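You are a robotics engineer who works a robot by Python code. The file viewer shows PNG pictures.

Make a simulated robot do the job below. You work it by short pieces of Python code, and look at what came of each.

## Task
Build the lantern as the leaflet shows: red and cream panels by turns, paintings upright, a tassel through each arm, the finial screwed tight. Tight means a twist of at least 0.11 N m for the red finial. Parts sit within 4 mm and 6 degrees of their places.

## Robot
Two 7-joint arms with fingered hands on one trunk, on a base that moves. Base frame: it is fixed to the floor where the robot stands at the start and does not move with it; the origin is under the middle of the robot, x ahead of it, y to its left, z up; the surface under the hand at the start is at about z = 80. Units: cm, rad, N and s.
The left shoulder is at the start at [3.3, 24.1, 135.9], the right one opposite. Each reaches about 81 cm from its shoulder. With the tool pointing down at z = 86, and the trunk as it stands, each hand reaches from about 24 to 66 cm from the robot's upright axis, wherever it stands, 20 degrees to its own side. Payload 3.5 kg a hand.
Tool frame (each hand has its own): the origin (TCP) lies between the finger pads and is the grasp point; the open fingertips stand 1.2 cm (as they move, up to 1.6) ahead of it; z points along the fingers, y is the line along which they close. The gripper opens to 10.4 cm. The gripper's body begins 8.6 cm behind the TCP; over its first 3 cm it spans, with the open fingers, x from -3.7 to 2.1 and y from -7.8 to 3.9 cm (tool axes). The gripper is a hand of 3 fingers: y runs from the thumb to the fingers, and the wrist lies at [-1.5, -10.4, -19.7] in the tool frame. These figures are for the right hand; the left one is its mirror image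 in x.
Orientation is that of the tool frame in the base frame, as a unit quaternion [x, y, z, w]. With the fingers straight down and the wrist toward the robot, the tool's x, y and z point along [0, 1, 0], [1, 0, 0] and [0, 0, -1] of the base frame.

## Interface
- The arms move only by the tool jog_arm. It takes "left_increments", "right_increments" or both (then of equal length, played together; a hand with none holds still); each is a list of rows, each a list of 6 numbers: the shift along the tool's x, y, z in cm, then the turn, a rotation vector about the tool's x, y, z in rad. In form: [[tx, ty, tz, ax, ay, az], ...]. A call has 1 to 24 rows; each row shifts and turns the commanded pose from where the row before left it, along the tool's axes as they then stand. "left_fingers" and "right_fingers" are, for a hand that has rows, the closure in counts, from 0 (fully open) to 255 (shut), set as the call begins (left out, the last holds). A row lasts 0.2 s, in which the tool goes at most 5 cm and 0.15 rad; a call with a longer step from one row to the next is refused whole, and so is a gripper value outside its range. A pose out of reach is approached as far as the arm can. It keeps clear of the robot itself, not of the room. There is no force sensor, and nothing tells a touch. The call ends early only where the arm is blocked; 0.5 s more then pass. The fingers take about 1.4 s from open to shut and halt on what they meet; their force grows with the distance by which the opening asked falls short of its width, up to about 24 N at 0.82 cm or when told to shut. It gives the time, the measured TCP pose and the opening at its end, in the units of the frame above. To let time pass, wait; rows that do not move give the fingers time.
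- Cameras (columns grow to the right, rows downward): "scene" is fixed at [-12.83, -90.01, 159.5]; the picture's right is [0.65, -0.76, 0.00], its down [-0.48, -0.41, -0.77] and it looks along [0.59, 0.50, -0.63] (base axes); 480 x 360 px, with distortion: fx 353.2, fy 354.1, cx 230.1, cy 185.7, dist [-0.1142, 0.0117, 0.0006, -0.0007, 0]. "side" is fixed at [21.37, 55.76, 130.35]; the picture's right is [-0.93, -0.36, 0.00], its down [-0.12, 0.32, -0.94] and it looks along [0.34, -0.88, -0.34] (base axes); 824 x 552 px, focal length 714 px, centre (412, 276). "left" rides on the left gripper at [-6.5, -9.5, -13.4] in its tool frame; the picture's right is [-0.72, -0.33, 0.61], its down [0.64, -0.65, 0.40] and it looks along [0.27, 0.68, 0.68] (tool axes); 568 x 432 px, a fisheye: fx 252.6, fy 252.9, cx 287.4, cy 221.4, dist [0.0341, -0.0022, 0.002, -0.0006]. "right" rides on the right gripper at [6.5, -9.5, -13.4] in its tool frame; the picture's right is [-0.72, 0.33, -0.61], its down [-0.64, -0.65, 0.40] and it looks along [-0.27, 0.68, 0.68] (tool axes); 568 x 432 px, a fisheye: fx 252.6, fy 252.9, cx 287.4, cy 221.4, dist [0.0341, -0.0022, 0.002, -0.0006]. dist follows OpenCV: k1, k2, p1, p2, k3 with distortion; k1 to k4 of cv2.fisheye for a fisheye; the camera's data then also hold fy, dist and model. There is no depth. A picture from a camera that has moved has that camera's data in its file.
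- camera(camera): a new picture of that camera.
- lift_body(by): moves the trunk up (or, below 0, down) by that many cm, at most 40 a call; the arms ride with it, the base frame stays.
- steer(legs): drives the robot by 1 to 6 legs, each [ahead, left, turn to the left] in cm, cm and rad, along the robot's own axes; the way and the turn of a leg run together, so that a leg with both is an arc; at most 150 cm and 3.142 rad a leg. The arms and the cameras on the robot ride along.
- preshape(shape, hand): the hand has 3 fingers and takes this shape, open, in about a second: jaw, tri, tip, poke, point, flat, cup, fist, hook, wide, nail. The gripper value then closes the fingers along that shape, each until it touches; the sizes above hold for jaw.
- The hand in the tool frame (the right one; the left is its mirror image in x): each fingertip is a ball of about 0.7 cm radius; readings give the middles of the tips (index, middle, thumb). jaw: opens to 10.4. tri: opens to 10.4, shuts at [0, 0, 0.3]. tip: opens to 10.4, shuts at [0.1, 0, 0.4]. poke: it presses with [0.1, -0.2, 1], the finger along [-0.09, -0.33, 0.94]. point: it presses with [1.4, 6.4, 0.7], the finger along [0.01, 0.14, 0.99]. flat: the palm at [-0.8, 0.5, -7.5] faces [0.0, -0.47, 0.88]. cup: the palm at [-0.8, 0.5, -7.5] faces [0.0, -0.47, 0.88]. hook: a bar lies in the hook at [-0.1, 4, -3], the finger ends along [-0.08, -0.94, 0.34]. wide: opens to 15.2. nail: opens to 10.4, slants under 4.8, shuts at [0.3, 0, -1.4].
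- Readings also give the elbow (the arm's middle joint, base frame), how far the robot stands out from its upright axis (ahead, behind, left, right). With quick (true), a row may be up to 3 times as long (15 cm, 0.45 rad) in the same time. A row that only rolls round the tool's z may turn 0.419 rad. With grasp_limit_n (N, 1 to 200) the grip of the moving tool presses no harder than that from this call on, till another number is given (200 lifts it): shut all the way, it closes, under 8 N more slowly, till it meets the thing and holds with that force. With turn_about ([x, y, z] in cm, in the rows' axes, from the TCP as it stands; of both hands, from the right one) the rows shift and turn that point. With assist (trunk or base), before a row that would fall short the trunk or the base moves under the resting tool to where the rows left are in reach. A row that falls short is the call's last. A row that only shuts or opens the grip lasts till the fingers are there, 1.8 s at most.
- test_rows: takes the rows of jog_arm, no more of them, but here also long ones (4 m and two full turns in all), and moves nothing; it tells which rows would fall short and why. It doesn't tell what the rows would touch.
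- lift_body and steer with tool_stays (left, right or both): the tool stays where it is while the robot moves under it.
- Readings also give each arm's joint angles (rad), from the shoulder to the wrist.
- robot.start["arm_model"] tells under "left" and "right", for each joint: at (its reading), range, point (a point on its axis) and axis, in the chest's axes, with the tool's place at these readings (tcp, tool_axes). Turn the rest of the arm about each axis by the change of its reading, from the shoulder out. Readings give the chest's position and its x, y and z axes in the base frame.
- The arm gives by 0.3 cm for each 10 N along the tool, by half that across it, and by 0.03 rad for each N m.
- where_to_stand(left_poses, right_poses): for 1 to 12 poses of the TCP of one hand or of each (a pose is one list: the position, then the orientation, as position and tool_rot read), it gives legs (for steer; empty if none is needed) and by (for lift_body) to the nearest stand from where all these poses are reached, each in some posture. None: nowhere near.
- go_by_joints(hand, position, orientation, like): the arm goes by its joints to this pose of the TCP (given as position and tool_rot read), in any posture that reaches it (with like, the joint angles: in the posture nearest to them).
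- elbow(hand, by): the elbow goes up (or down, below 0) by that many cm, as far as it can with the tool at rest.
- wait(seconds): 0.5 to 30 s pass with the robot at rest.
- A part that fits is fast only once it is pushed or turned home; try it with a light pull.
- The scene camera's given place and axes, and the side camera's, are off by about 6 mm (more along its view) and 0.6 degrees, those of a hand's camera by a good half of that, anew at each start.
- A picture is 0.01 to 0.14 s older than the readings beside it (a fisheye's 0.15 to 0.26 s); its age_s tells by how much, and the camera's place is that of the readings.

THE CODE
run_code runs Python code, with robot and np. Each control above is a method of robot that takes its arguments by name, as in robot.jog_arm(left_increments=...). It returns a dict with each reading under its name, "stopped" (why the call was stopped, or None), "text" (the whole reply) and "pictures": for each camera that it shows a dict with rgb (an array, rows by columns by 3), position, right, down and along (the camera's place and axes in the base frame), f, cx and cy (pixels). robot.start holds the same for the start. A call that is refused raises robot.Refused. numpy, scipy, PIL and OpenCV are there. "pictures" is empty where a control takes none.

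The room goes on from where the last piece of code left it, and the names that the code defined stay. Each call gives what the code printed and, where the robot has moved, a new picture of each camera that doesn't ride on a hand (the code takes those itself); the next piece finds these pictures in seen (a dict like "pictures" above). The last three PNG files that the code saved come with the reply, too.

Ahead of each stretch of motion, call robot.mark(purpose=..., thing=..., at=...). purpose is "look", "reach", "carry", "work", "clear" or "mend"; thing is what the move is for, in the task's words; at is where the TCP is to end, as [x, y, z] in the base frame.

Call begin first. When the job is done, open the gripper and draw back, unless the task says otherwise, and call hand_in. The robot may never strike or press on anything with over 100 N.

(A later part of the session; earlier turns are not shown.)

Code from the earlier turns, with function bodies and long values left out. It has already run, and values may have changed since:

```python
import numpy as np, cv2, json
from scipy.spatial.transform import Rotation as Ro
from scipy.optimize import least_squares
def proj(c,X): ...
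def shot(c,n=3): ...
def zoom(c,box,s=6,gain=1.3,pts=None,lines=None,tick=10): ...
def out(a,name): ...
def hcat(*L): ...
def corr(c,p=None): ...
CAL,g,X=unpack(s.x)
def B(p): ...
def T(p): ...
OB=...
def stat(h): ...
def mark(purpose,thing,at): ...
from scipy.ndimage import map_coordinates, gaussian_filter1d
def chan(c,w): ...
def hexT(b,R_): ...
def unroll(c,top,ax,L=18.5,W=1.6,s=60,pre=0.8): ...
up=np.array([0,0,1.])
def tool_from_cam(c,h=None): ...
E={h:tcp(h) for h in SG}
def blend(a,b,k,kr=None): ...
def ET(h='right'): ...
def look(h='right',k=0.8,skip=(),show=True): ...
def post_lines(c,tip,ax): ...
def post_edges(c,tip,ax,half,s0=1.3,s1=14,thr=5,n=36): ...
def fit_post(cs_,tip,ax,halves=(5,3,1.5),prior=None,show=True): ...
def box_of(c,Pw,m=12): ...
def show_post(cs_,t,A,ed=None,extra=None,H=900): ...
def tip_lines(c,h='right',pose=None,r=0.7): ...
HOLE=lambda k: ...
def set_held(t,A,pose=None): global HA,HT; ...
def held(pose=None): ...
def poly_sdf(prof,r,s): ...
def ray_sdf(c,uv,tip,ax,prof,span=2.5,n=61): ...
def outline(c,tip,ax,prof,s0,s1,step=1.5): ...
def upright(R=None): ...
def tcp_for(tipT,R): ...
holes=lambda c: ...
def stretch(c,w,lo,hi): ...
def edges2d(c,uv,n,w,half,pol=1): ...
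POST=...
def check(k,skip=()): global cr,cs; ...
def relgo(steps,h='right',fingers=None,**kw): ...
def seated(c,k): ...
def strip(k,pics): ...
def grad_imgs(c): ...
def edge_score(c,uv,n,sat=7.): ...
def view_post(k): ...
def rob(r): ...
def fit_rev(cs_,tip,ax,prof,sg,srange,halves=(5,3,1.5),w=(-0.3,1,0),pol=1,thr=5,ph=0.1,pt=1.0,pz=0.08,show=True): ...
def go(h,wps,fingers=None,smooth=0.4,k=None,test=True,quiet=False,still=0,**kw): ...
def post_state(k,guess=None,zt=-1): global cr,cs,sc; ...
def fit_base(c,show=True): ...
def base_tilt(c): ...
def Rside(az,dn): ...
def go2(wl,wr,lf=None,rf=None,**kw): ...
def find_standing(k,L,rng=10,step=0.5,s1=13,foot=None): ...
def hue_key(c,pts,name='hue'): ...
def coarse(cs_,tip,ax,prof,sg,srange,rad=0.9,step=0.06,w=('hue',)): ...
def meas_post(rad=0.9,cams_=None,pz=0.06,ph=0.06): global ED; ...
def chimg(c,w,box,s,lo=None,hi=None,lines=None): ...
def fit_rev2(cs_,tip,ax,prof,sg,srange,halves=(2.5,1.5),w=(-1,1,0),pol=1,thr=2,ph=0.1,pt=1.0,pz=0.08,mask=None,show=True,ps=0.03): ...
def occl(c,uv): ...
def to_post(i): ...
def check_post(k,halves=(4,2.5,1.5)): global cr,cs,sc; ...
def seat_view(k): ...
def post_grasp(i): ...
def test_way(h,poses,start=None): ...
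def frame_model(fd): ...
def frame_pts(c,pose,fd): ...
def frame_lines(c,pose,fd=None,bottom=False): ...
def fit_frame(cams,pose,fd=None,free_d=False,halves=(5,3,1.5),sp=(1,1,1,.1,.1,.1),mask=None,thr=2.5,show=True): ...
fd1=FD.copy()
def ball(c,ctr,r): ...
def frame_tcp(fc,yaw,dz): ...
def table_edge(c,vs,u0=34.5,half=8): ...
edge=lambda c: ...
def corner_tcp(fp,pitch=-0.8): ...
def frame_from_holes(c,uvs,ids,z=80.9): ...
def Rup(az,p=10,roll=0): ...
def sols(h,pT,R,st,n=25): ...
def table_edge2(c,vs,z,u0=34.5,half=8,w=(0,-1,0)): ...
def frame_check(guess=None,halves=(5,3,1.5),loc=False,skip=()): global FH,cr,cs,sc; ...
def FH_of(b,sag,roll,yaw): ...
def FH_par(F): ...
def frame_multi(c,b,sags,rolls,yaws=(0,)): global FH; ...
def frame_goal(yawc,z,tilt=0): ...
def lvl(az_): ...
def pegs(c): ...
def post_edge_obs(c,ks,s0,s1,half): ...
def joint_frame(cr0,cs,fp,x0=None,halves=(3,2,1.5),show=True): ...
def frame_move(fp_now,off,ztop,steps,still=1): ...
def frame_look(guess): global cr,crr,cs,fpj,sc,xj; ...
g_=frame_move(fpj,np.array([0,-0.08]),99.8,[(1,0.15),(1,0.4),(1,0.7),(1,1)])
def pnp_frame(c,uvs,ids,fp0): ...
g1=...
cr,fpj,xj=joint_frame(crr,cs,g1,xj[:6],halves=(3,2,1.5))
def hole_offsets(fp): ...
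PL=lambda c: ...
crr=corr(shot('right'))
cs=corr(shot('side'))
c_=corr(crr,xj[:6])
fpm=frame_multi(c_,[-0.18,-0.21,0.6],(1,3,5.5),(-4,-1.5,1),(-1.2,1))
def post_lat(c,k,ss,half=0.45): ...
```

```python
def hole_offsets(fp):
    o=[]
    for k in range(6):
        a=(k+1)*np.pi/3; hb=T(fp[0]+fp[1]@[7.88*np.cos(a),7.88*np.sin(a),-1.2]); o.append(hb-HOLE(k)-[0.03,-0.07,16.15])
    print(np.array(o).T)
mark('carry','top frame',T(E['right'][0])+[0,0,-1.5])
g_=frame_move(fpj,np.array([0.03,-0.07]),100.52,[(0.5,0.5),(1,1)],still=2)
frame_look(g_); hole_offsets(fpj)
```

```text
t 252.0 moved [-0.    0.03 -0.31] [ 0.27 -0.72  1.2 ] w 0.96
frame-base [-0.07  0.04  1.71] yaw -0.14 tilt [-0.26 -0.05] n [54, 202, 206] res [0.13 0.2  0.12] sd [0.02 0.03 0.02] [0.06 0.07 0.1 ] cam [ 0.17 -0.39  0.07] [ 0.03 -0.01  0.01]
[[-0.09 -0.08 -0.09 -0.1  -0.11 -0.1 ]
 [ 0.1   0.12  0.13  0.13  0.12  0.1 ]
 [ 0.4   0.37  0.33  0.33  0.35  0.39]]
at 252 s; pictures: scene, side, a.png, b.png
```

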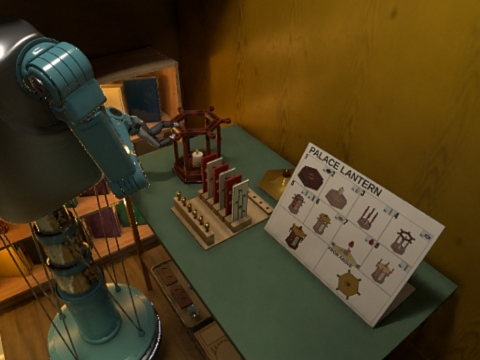

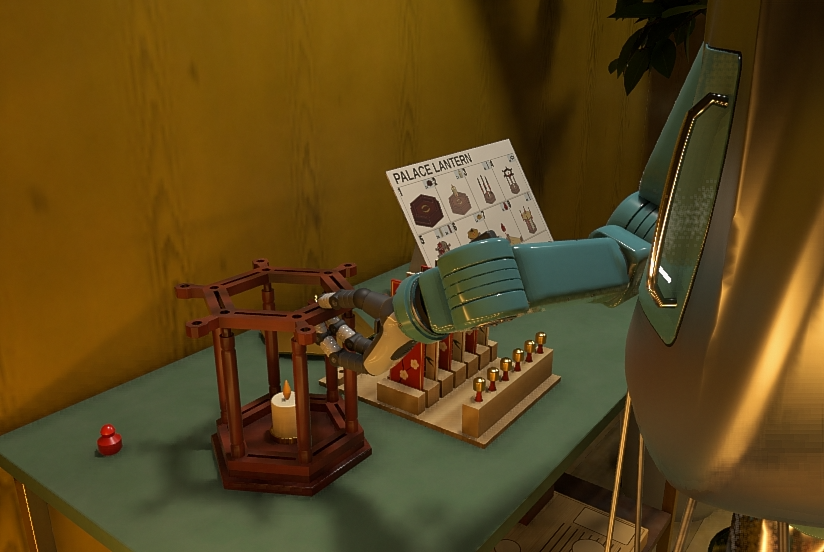

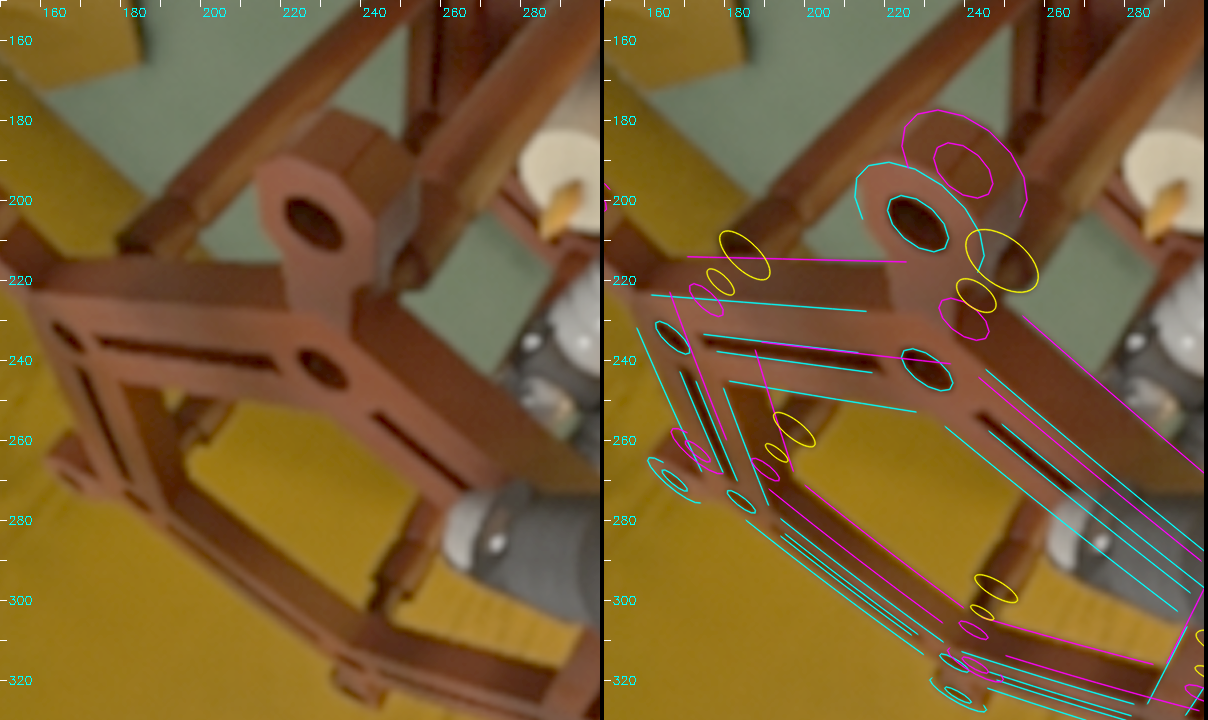

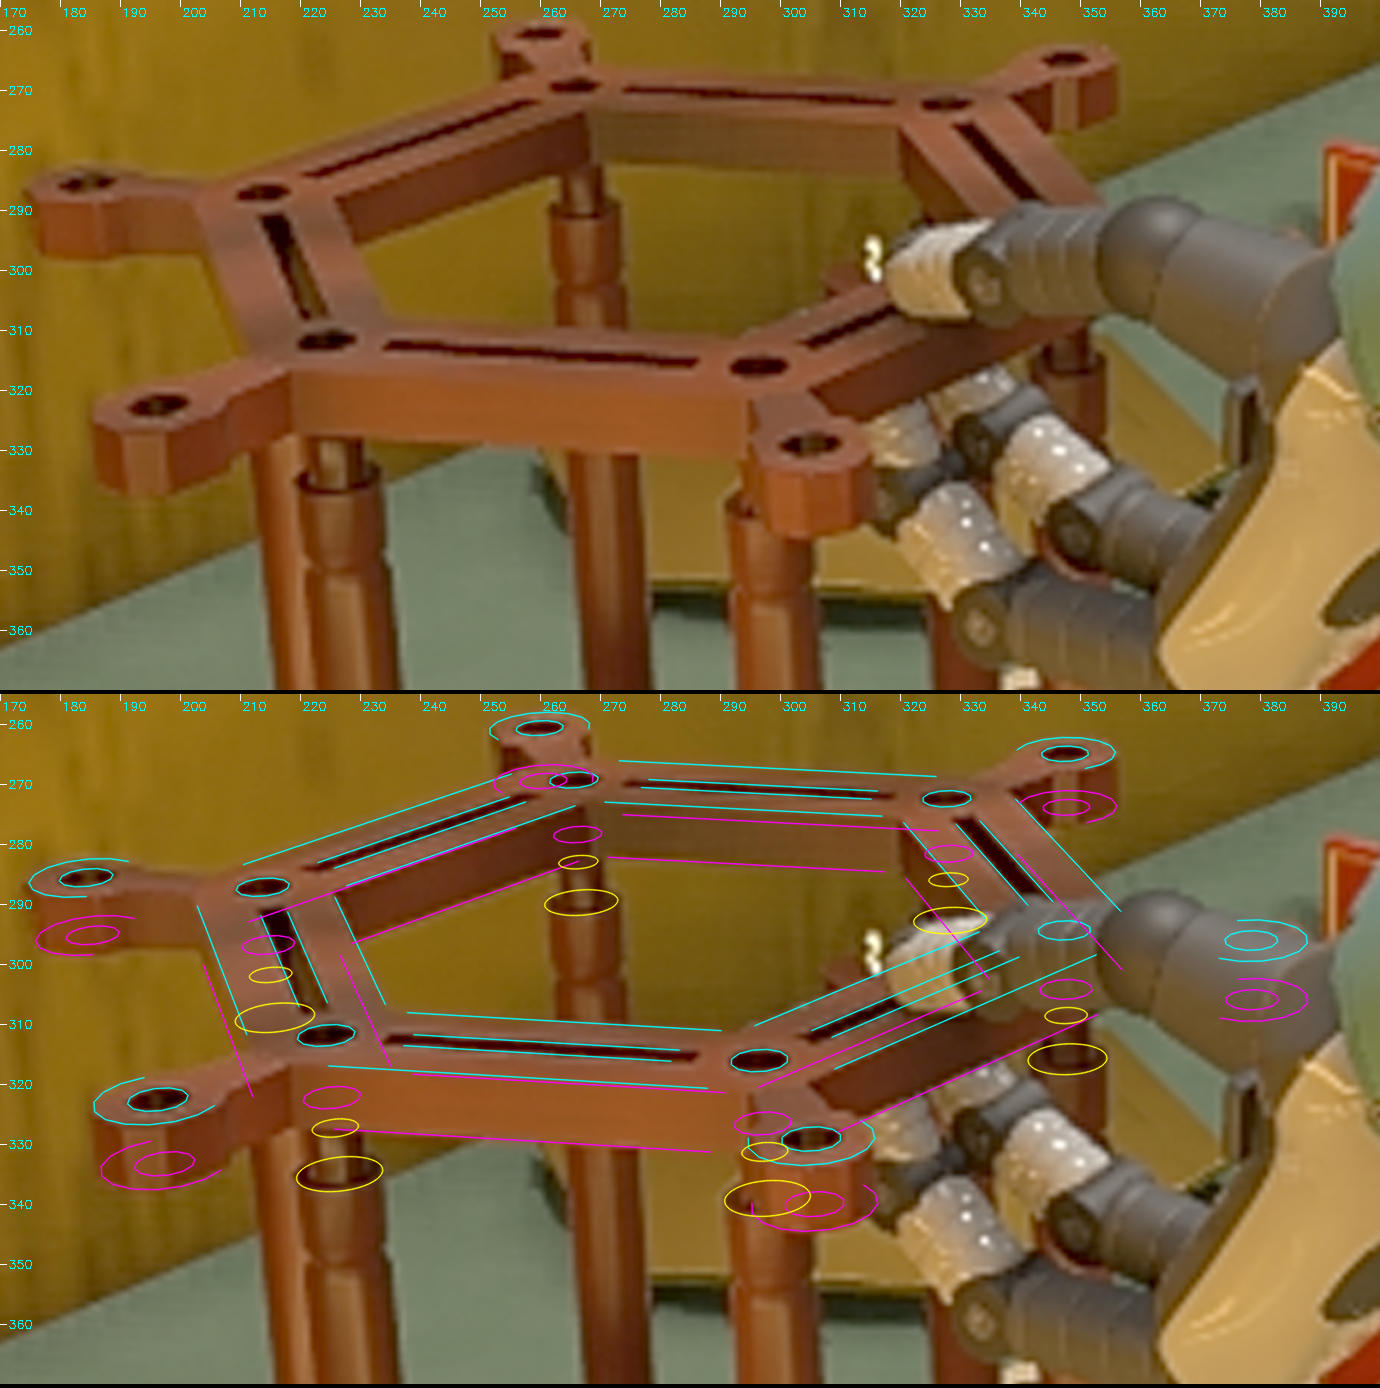

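```python
relgo([[0.09,-0.1,-0.1],[0,0,-0.15],[0,0,0],[0,0,0]])
frame_look((fpj[0]+B([0.09,-0.1,-0.25]),fpj[1])); hole_offsets(fpj)
```

```text
right t=252.9 aim [56.22  7.51 99.95] read-aim [-0.11 -0.21  0.11] w 0.96 [[0.57, 0.9, 0.25], [-1.13, 0.98, 0.26], [0.11, -1.05, 0.24]]
frame-base [-0.   -0.16  1.37] yaw -0.06 tilt [-0.09 -0.05] n [51, 209, 205] res [0.16 0.18 0.11] sd [0.02 0.03 0.02] [0.06 0.07 0.1 ] cam [ 0.08 -0.38  0.04] [0.03 0.13 0.08]
[[-0.03 -0.02 -0.03 -0.03 -0.04 -0.03]
 [-0.09 -0.08 -0.08 -0.08 -0.09 -0.09]
 [ 0.04  0.03  0.02  0.01  0.02  0.03]]
at 253 s; pictures: scene, side, a.png, b.png
```

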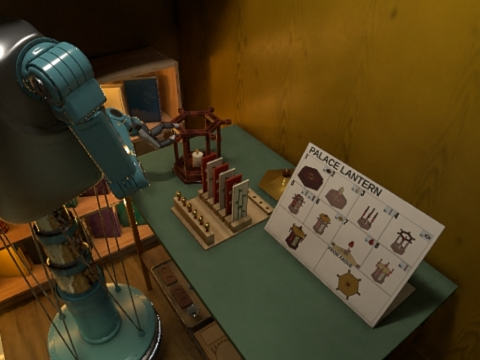

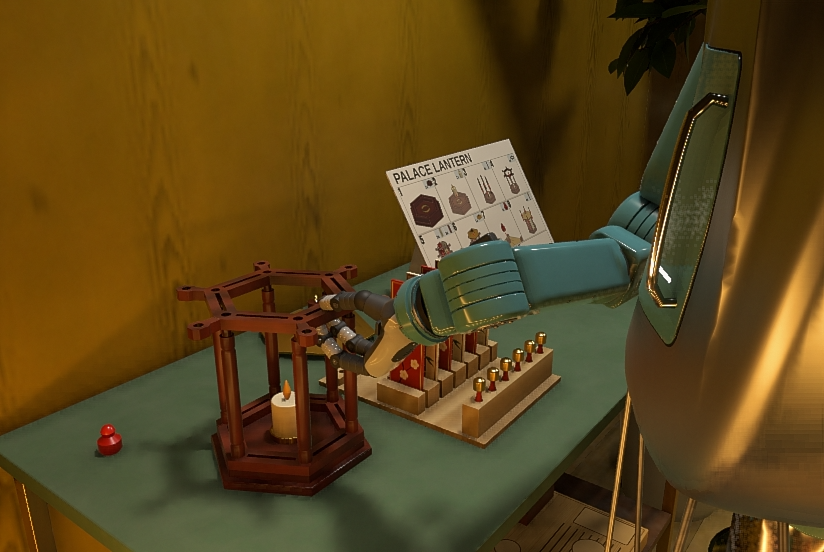

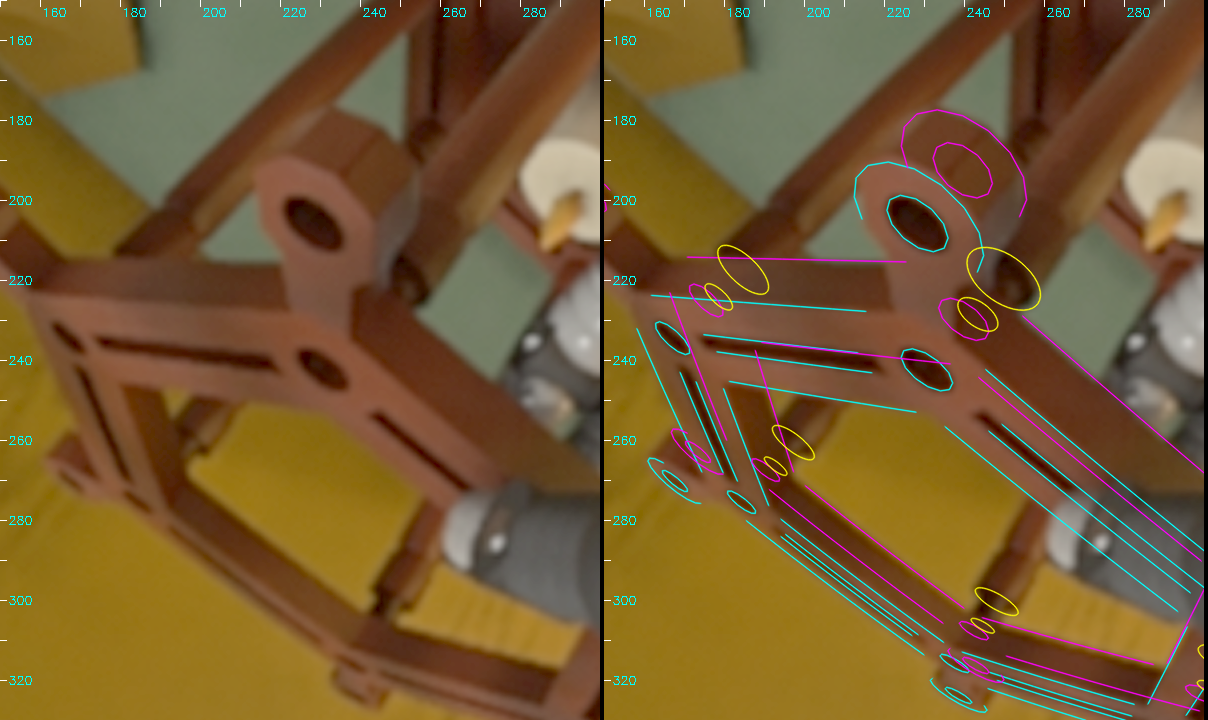

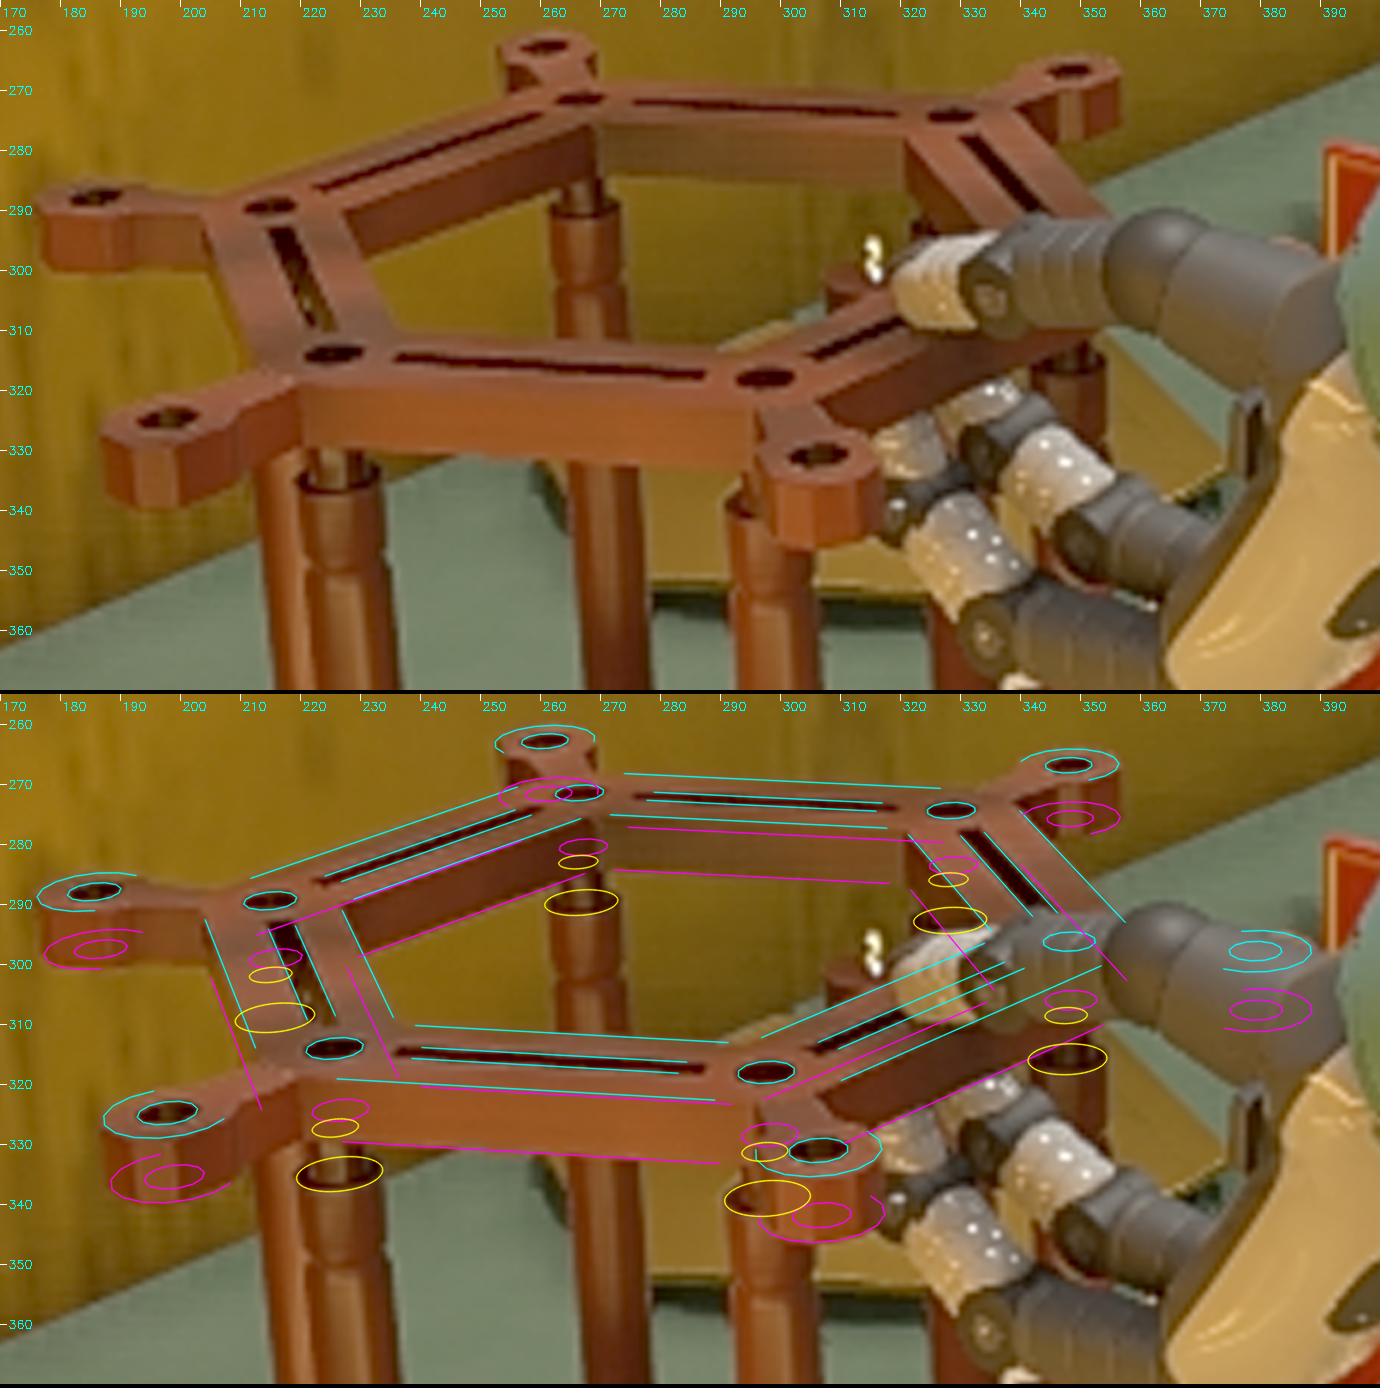

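```python
import inspect
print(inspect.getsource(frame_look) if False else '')
r=relgo([[0.03,0.06,-0.1],[0,0,-0.2],[0,0,-0.2],[0,0,0]])
stat()
frame_look((fpj[0]+B(np.array([0.03,0.06,-0.5]))-B(np.zeros(3)),fpj[1])); hole_offsets(fpj)
```

```text
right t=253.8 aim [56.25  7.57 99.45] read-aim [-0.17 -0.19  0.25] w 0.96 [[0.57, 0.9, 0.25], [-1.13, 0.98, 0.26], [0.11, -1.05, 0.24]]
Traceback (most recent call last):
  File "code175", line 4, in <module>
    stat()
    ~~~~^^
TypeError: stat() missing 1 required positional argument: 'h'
at 254 s; pictures: scene, side
```

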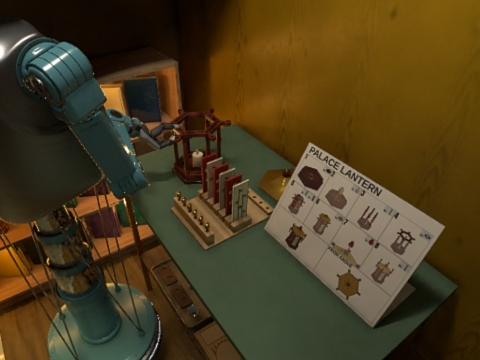

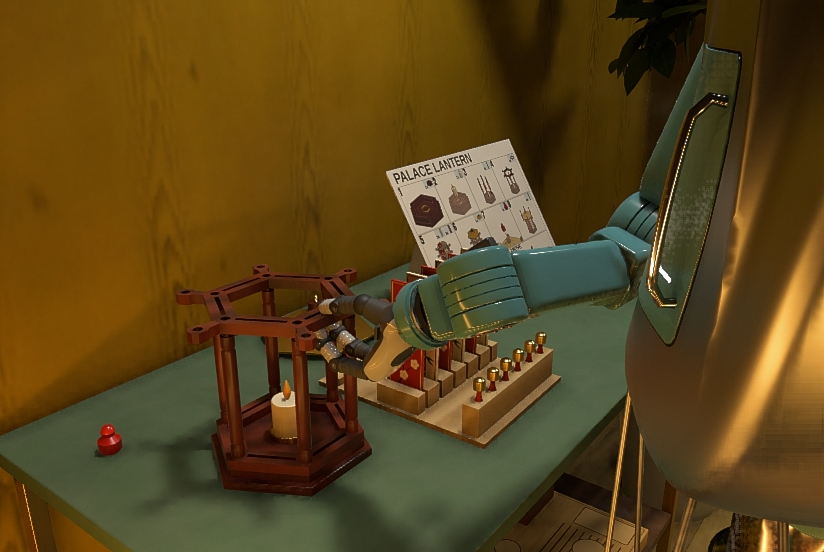

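```python
print(fpj)
print(B(np.zeros(3)),B(np.array([1,0,0])))
frame_look((fpj[0]+B(np.array([0.03,0.06,-0.5]))-B(np.zeros(3)),fpj[1])); hole_offsets(fpj)
```

```text
(array([ 63.11,  -9.46, 100.36]), array([[ 0.69,  0.72, -0.  ],
       [-0.72,  0.69, -0.  ],
       [ 0.  ,  0.  ,  1.  ]]))
[0. 0. 0.] [ 0.97 -0.26  0.  ]
frame-base [ 0.11 -0.11  0.9 ] yaw -0.12 tilt [-0.07 -0.07] n [51, 208, 207] res [0.29 0.19 0.1 ] sd [0.03 0.03 0.02] [0.06 0.07 0.1 ] cam [-0.06 -0.47  0.19] [0.23 0.16 0.22]
[[ 0.09  0.09  0.09  0.07  0.06  0.07]
 [-0.05 -0.03 -0.02 -0.02 -0.03 -0.05]
 [-0.43 -0.44 -0.45 -0.46 -0.45 -0.44]]
at 254 s; pictures: a.png, b.png
```

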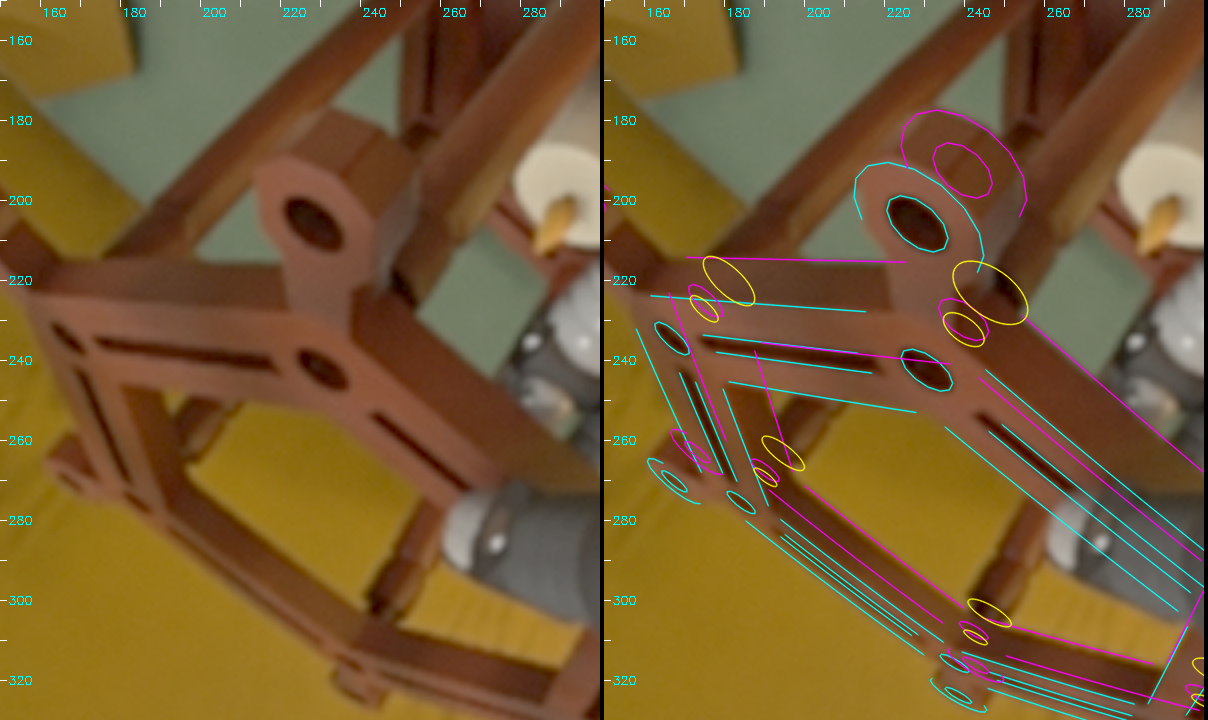

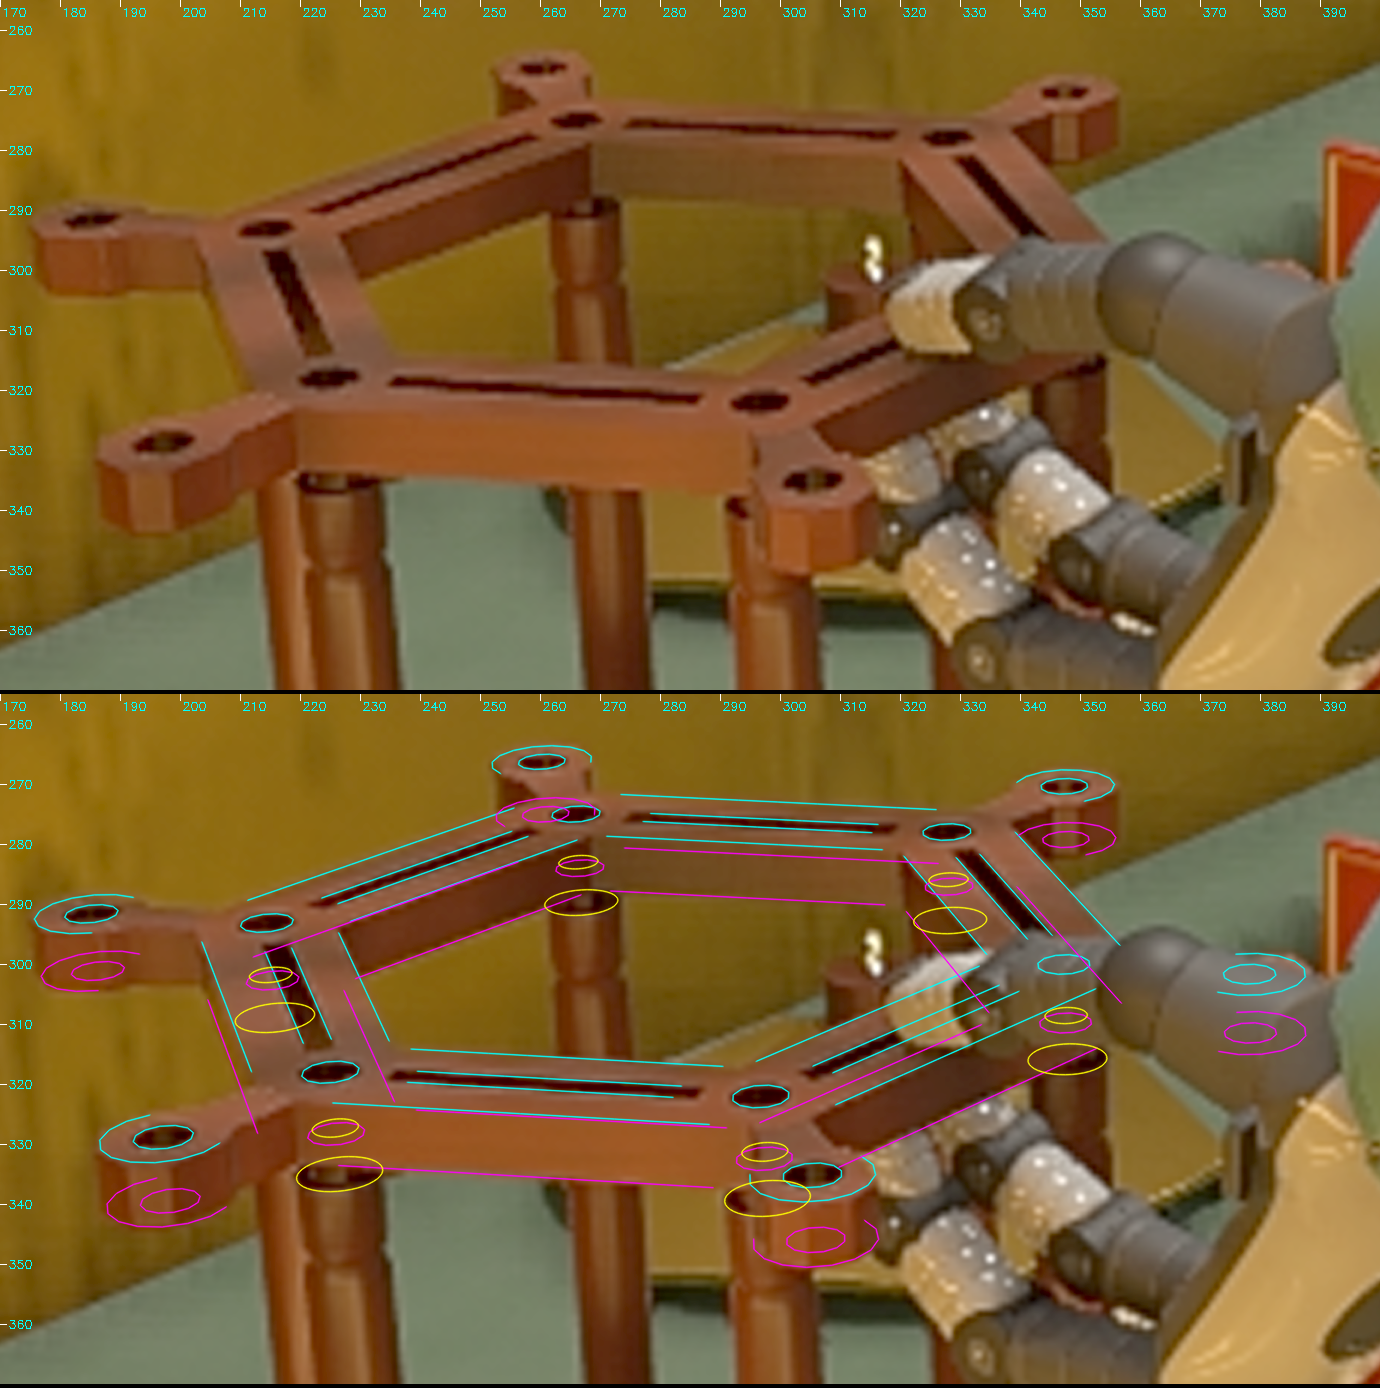

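```python
r=relgo([[-0.03,0,-0.25],[-0.02,0,-0.25],[0,0,-0.25],[0,0,0]])
frame_look((fpj[0]+B(np.array([-0.05,0.0,-0.72])),fpj[1])); hole_offsets(fpj)
```

```text
right t=254.7 aim [56.2   7.57 98.7 ] read-aim [-0.15 -0.11  0.28] w 0.96 [[0.57, 0.9, 0.25], [-1.13, 0.98, 0.26], [0.11, -1.05, 0.24]]
frame-base [ 0.06 -0.02  0.23] yaw -0.18 tilt [ 0.01 -0.04] n [45, 205, 206] res [0.16 0.22 0.13] sd [0.03 0.03 0.02] [0.06 0.08 0.1 ] cam [ 0.05 -0.43  0.06] [0.23 0.11 0.05]
[[ 0.04  0.06  0.04  0.02  0.01  0.02]
 [ 0.03  0.05  0.07  0.07  0.05  0.03]
 [-1.12 -1.11 -1.12 -1.12 -1.13 -1.12]]
at 255 s; pictures: scene, side, a.png, b.png
```

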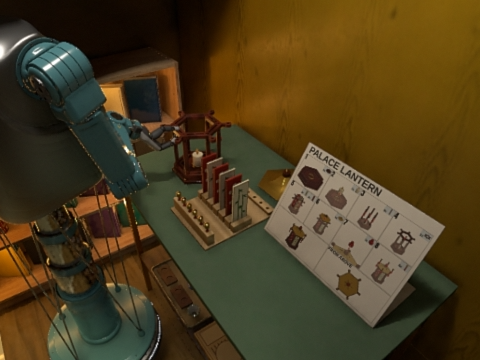

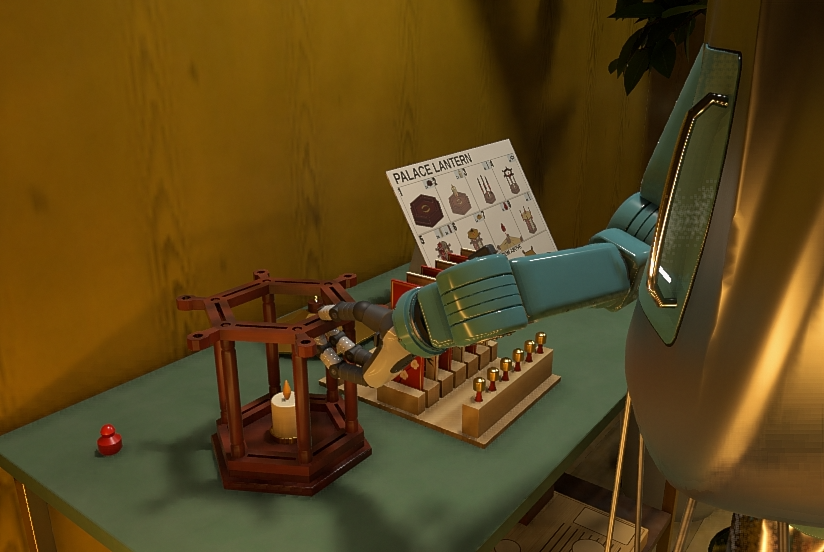

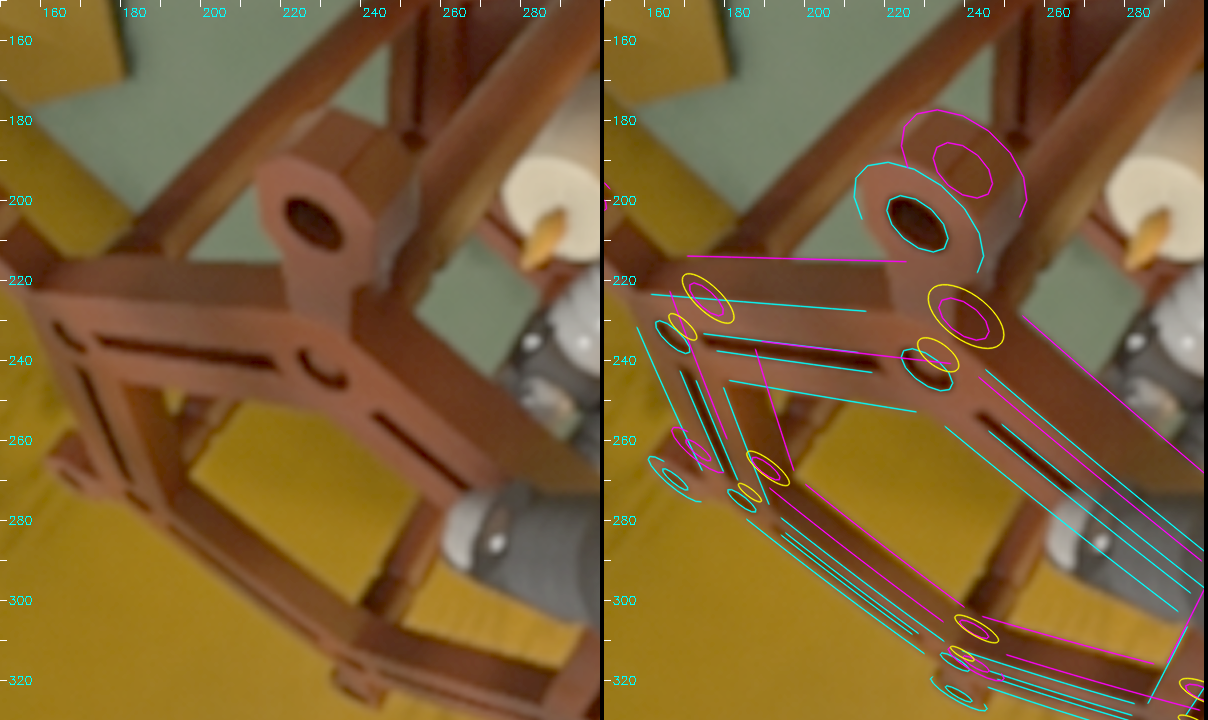

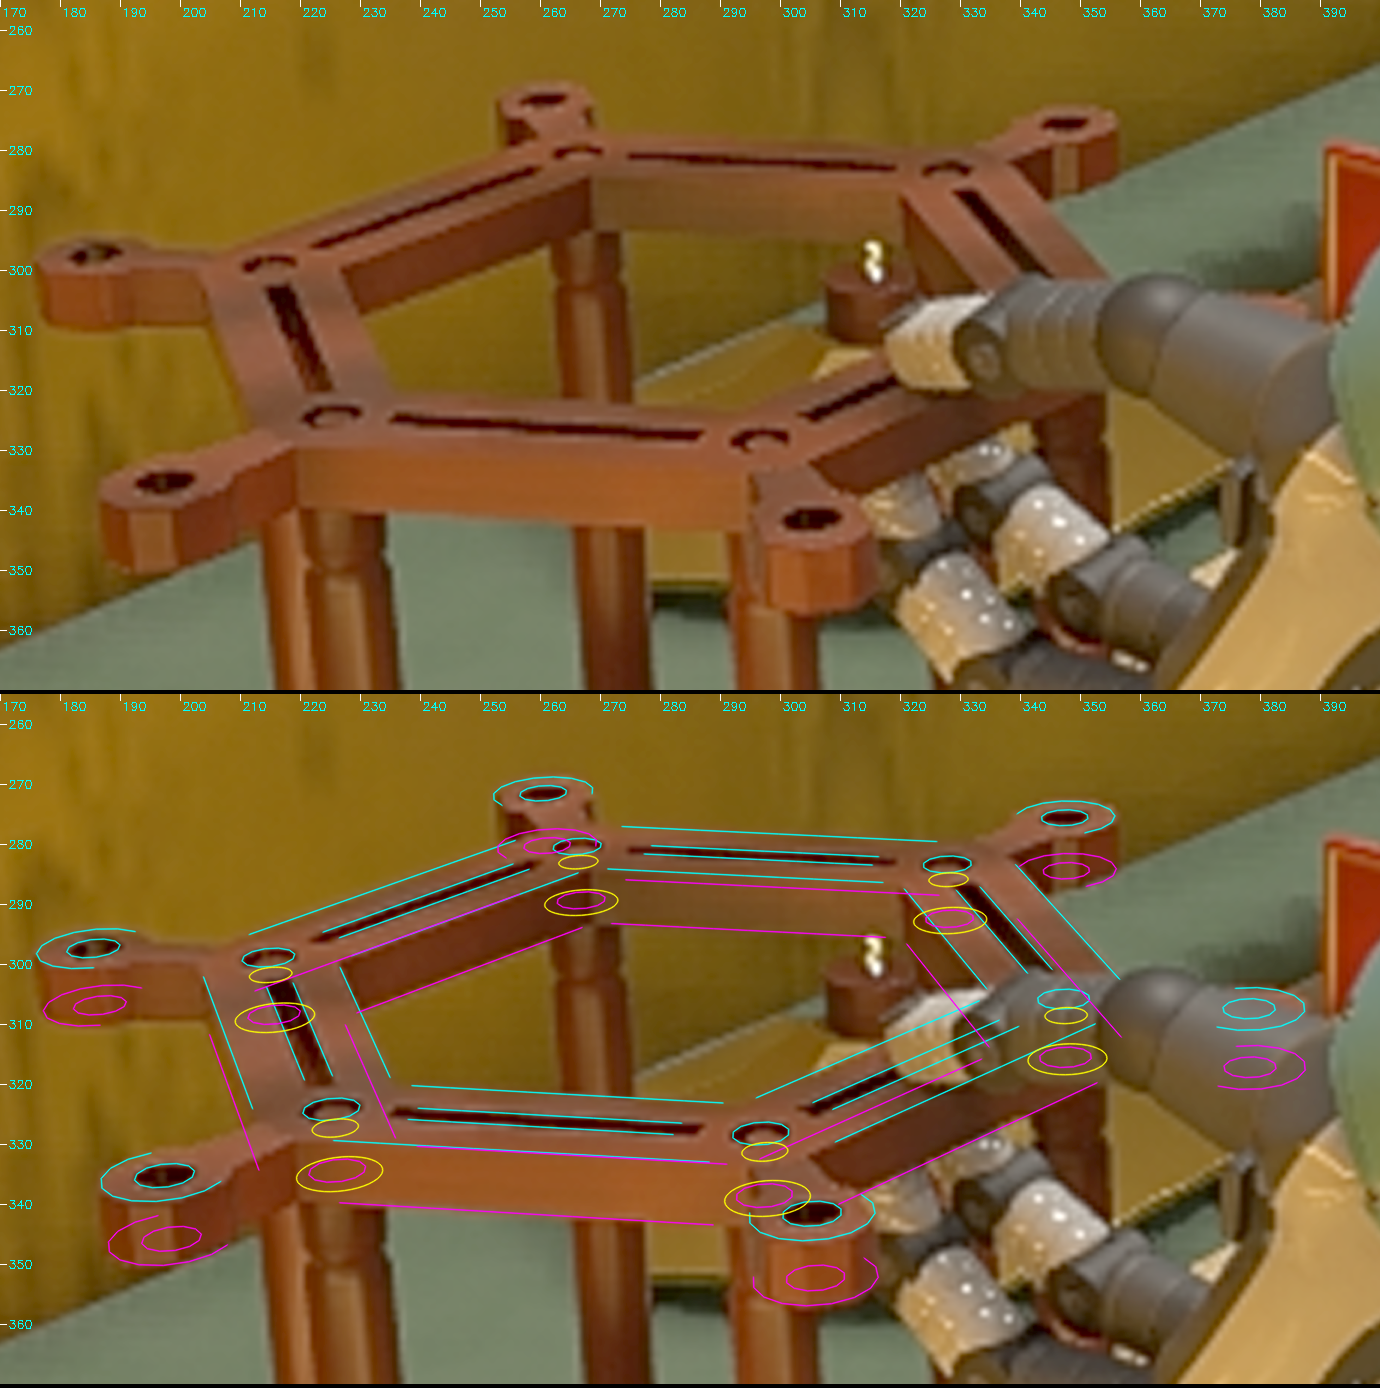

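```python
import inspect
for k,v in X.items(): print(k,T(v) if np.shape(v)==(3,) else v)
print(list(OB))
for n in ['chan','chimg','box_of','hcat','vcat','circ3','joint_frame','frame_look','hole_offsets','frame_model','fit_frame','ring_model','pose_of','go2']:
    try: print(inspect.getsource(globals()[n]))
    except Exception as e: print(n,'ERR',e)
print(CAL)
```

```text
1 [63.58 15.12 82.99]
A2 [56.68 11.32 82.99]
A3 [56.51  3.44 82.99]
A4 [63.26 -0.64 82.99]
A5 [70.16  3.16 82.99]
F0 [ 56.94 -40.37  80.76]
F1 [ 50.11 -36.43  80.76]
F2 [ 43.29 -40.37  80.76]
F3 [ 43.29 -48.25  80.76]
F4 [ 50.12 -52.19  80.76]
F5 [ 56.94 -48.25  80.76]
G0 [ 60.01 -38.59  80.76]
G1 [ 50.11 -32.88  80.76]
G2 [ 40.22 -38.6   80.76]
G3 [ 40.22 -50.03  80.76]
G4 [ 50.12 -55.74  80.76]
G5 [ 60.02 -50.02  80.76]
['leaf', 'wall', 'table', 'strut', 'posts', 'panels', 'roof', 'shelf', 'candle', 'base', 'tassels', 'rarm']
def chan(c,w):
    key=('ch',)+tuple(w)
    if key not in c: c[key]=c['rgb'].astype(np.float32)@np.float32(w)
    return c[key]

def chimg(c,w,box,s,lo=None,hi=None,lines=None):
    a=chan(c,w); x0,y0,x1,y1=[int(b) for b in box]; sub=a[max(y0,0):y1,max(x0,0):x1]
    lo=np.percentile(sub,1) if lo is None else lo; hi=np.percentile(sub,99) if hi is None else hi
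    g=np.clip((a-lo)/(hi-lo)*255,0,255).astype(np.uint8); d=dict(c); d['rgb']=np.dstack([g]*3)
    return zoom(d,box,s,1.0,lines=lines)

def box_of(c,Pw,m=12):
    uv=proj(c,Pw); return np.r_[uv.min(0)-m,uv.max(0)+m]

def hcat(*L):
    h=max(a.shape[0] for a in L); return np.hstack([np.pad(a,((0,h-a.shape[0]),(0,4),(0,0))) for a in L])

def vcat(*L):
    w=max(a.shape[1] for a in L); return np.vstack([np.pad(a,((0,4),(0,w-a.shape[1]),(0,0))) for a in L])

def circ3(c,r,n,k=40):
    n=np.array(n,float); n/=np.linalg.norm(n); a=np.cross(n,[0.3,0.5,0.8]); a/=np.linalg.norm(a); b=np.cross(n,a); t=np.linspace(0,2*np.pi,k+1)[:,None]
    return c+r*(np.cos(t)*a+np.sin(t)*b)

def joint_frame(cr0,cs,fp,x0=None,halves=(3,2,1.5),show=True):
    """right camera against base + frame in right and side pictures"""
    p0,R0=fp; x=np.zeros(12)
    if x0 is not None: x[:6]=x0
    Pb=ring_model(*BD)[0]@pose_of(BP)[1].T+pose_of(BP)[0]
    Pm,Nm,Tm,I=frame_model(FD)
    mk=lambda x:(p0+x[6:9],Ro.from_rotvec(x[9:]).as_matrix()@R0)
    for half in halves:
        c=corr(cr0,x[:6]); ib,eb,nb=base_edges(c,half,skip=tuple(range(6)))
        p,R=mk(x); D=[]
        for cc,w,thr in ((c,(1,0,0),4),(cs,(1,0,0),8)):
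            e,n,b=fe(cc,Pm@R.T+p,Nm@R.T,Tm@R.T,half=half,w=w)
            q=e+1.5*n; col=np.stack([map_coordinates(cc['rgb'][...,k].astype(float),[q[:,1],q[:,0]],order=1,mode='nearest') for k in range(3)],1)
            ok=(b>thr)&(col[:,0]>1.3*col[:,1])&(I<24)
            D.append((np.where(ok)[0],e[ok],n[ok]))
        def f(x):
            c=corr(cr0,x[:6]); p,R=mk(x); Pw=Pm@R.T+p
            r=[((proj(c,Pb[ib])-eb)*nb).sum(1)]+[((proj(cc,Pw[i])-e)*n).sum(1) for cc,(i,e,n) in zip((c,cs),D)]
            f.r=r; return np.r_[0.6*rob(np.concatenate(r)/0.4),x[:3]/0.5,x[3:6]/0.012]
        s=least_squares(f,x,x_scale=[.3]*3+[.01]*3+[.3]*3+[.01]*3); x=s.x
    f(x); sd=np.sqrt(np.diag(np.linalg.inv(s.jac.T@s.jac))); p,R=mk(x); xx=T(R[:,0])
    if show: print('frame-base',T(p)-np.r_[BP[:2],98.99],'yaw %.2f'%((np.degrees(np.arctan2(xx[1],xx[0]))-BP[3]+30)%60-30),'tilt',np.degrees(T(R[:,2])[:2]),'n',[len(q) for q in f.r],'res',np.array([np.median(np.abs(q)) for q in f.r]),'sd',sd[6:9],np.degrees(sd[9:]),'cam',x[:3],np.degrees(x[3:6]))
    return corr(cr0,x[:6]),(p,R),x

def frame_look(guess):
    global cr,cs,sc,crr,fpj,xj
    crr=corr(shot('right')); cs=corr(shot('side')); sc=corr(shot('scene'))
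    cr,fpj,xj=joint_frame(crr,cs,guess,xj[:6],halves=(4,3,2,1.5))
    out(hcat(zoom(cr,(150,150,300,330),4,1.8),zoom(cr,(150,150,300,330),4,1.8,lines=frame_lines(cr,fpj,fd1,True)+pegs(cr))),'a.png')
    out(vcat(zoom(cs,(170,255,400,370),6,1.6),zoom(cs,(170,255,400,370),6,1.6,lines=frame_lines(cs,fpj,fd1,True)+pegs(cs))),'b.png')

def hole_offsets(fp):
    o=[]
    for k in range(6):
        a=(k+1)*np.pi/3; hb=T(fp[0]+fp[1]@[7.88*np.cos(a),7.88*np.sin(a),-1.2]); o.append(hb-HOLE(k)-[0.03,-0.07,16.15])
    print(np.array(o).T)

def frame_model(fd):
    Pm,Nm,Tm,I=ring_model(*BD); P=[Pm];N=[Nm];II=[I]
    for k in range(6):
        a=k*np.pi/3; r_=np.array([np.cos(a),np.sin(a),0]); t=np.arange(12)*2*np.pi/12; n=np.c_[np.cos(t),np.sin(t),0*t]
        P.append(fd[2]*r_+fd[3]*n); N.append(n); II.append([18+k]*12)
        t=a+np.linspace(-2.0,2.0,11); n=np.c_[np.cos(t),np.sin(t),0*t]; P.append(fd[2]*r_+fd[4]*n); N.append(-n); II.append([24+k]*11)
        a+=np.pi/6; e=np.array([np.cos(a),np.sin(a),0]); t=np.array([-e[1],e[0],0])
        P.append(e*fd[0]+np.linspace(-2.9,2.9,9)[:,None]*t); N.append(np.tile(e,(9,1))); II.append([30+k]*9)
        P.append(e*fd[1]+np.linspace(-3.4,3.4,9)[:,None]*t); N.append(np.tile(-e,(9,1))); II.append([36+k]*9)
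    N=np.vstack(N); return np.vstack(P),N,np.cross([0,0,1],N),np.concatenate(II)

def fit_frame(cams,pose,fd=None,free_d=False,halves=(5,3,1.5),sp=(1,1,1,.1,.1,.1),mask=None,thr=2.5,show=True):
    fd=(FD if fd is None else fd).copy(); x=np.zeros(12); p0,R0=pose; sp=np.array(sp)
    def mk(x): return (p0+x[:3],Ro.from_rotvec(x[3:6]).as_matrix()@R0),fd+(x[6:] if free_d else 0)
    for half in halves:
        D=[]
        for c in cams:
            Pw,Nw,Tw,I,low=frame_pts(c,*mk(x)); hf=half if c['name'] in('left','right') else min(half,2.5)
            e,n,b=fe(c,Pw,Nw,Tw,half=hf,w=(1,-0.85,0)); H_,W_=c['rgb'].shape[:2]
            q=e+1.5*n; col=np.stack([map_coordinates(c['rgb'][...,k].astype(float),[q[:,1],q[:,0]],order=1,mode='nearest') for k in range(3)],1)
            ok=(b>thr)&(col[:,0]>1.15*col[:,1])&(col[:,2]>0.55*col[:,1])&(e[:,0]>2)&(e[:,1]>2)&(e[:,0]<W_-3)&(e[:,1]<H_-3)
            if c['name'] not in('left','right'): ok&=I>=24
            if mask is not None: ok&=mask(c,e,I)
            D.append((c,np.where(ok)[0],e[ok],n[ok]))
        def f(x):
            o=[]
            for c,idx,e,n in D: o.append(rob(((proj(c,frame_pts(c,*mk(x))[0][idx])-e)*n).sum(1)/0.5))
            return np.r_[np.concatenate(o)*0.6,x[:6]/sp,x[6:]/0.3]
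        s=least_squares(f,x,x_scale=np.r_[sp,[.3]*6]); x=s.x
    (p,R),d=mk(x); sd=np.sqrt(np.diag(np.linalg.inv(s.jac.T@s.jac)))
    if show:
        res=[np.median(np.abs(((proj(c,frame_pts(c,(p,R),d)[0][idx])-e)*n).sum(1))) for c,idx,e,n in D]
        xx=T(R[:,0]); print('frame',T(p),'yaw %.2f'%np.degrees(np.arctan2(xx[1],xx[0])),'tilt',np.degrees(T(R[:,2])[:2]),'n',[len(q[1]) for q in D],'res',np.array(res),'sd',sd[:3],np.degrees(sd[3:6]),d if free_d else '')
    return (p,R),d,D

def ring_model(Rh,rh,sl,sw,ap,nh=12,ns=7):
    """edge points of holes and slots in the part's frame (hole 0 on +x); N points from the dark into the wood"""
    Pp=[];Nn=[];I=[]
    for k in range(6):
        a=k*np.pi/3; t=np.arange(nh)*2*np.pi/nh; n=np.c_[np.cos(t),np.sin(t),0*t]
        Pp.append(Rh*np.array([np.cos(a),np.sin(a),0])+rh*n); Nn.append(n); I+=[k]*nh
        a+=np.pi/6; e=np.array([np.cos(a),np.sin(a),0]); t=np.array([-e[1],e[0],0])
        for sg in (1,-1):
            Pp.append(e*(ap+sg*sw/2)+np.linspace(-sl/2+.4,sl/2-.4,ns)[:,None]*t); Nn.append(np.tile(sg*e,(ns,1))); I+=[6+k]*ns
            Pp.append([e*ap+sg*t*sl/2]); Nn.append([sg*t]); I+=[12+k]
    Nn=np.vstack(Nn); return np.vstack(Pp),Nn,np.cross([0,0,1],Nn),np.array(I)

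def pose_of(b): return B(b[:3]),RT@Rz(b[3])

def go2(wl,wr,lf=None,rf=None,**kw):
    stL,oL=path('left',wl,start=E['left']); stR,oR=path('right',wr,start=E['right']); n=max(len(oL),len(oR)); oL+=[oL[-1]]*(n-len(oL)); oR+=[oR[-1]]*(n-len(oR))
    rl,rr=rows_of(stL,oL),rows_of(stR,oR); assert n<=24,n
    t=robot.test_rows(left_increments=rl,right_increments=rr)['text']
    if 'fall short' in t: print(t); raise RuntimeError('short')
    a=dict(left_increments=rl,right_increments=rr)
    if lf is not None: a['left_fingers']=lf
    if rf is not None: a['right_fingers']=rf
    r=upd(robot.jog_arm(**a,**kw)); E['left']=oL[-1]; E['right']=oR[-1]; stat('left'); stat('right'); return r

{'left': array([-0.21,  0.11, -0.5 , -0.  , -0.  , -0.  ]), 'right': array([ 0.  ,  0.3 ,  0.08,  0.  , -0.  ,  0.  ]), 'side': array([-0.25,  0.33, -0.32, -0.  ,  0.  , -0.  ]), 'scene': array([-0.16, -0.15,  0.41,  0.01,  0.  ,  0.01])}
at 255 s; pictures: none, as the robot has not moved
```

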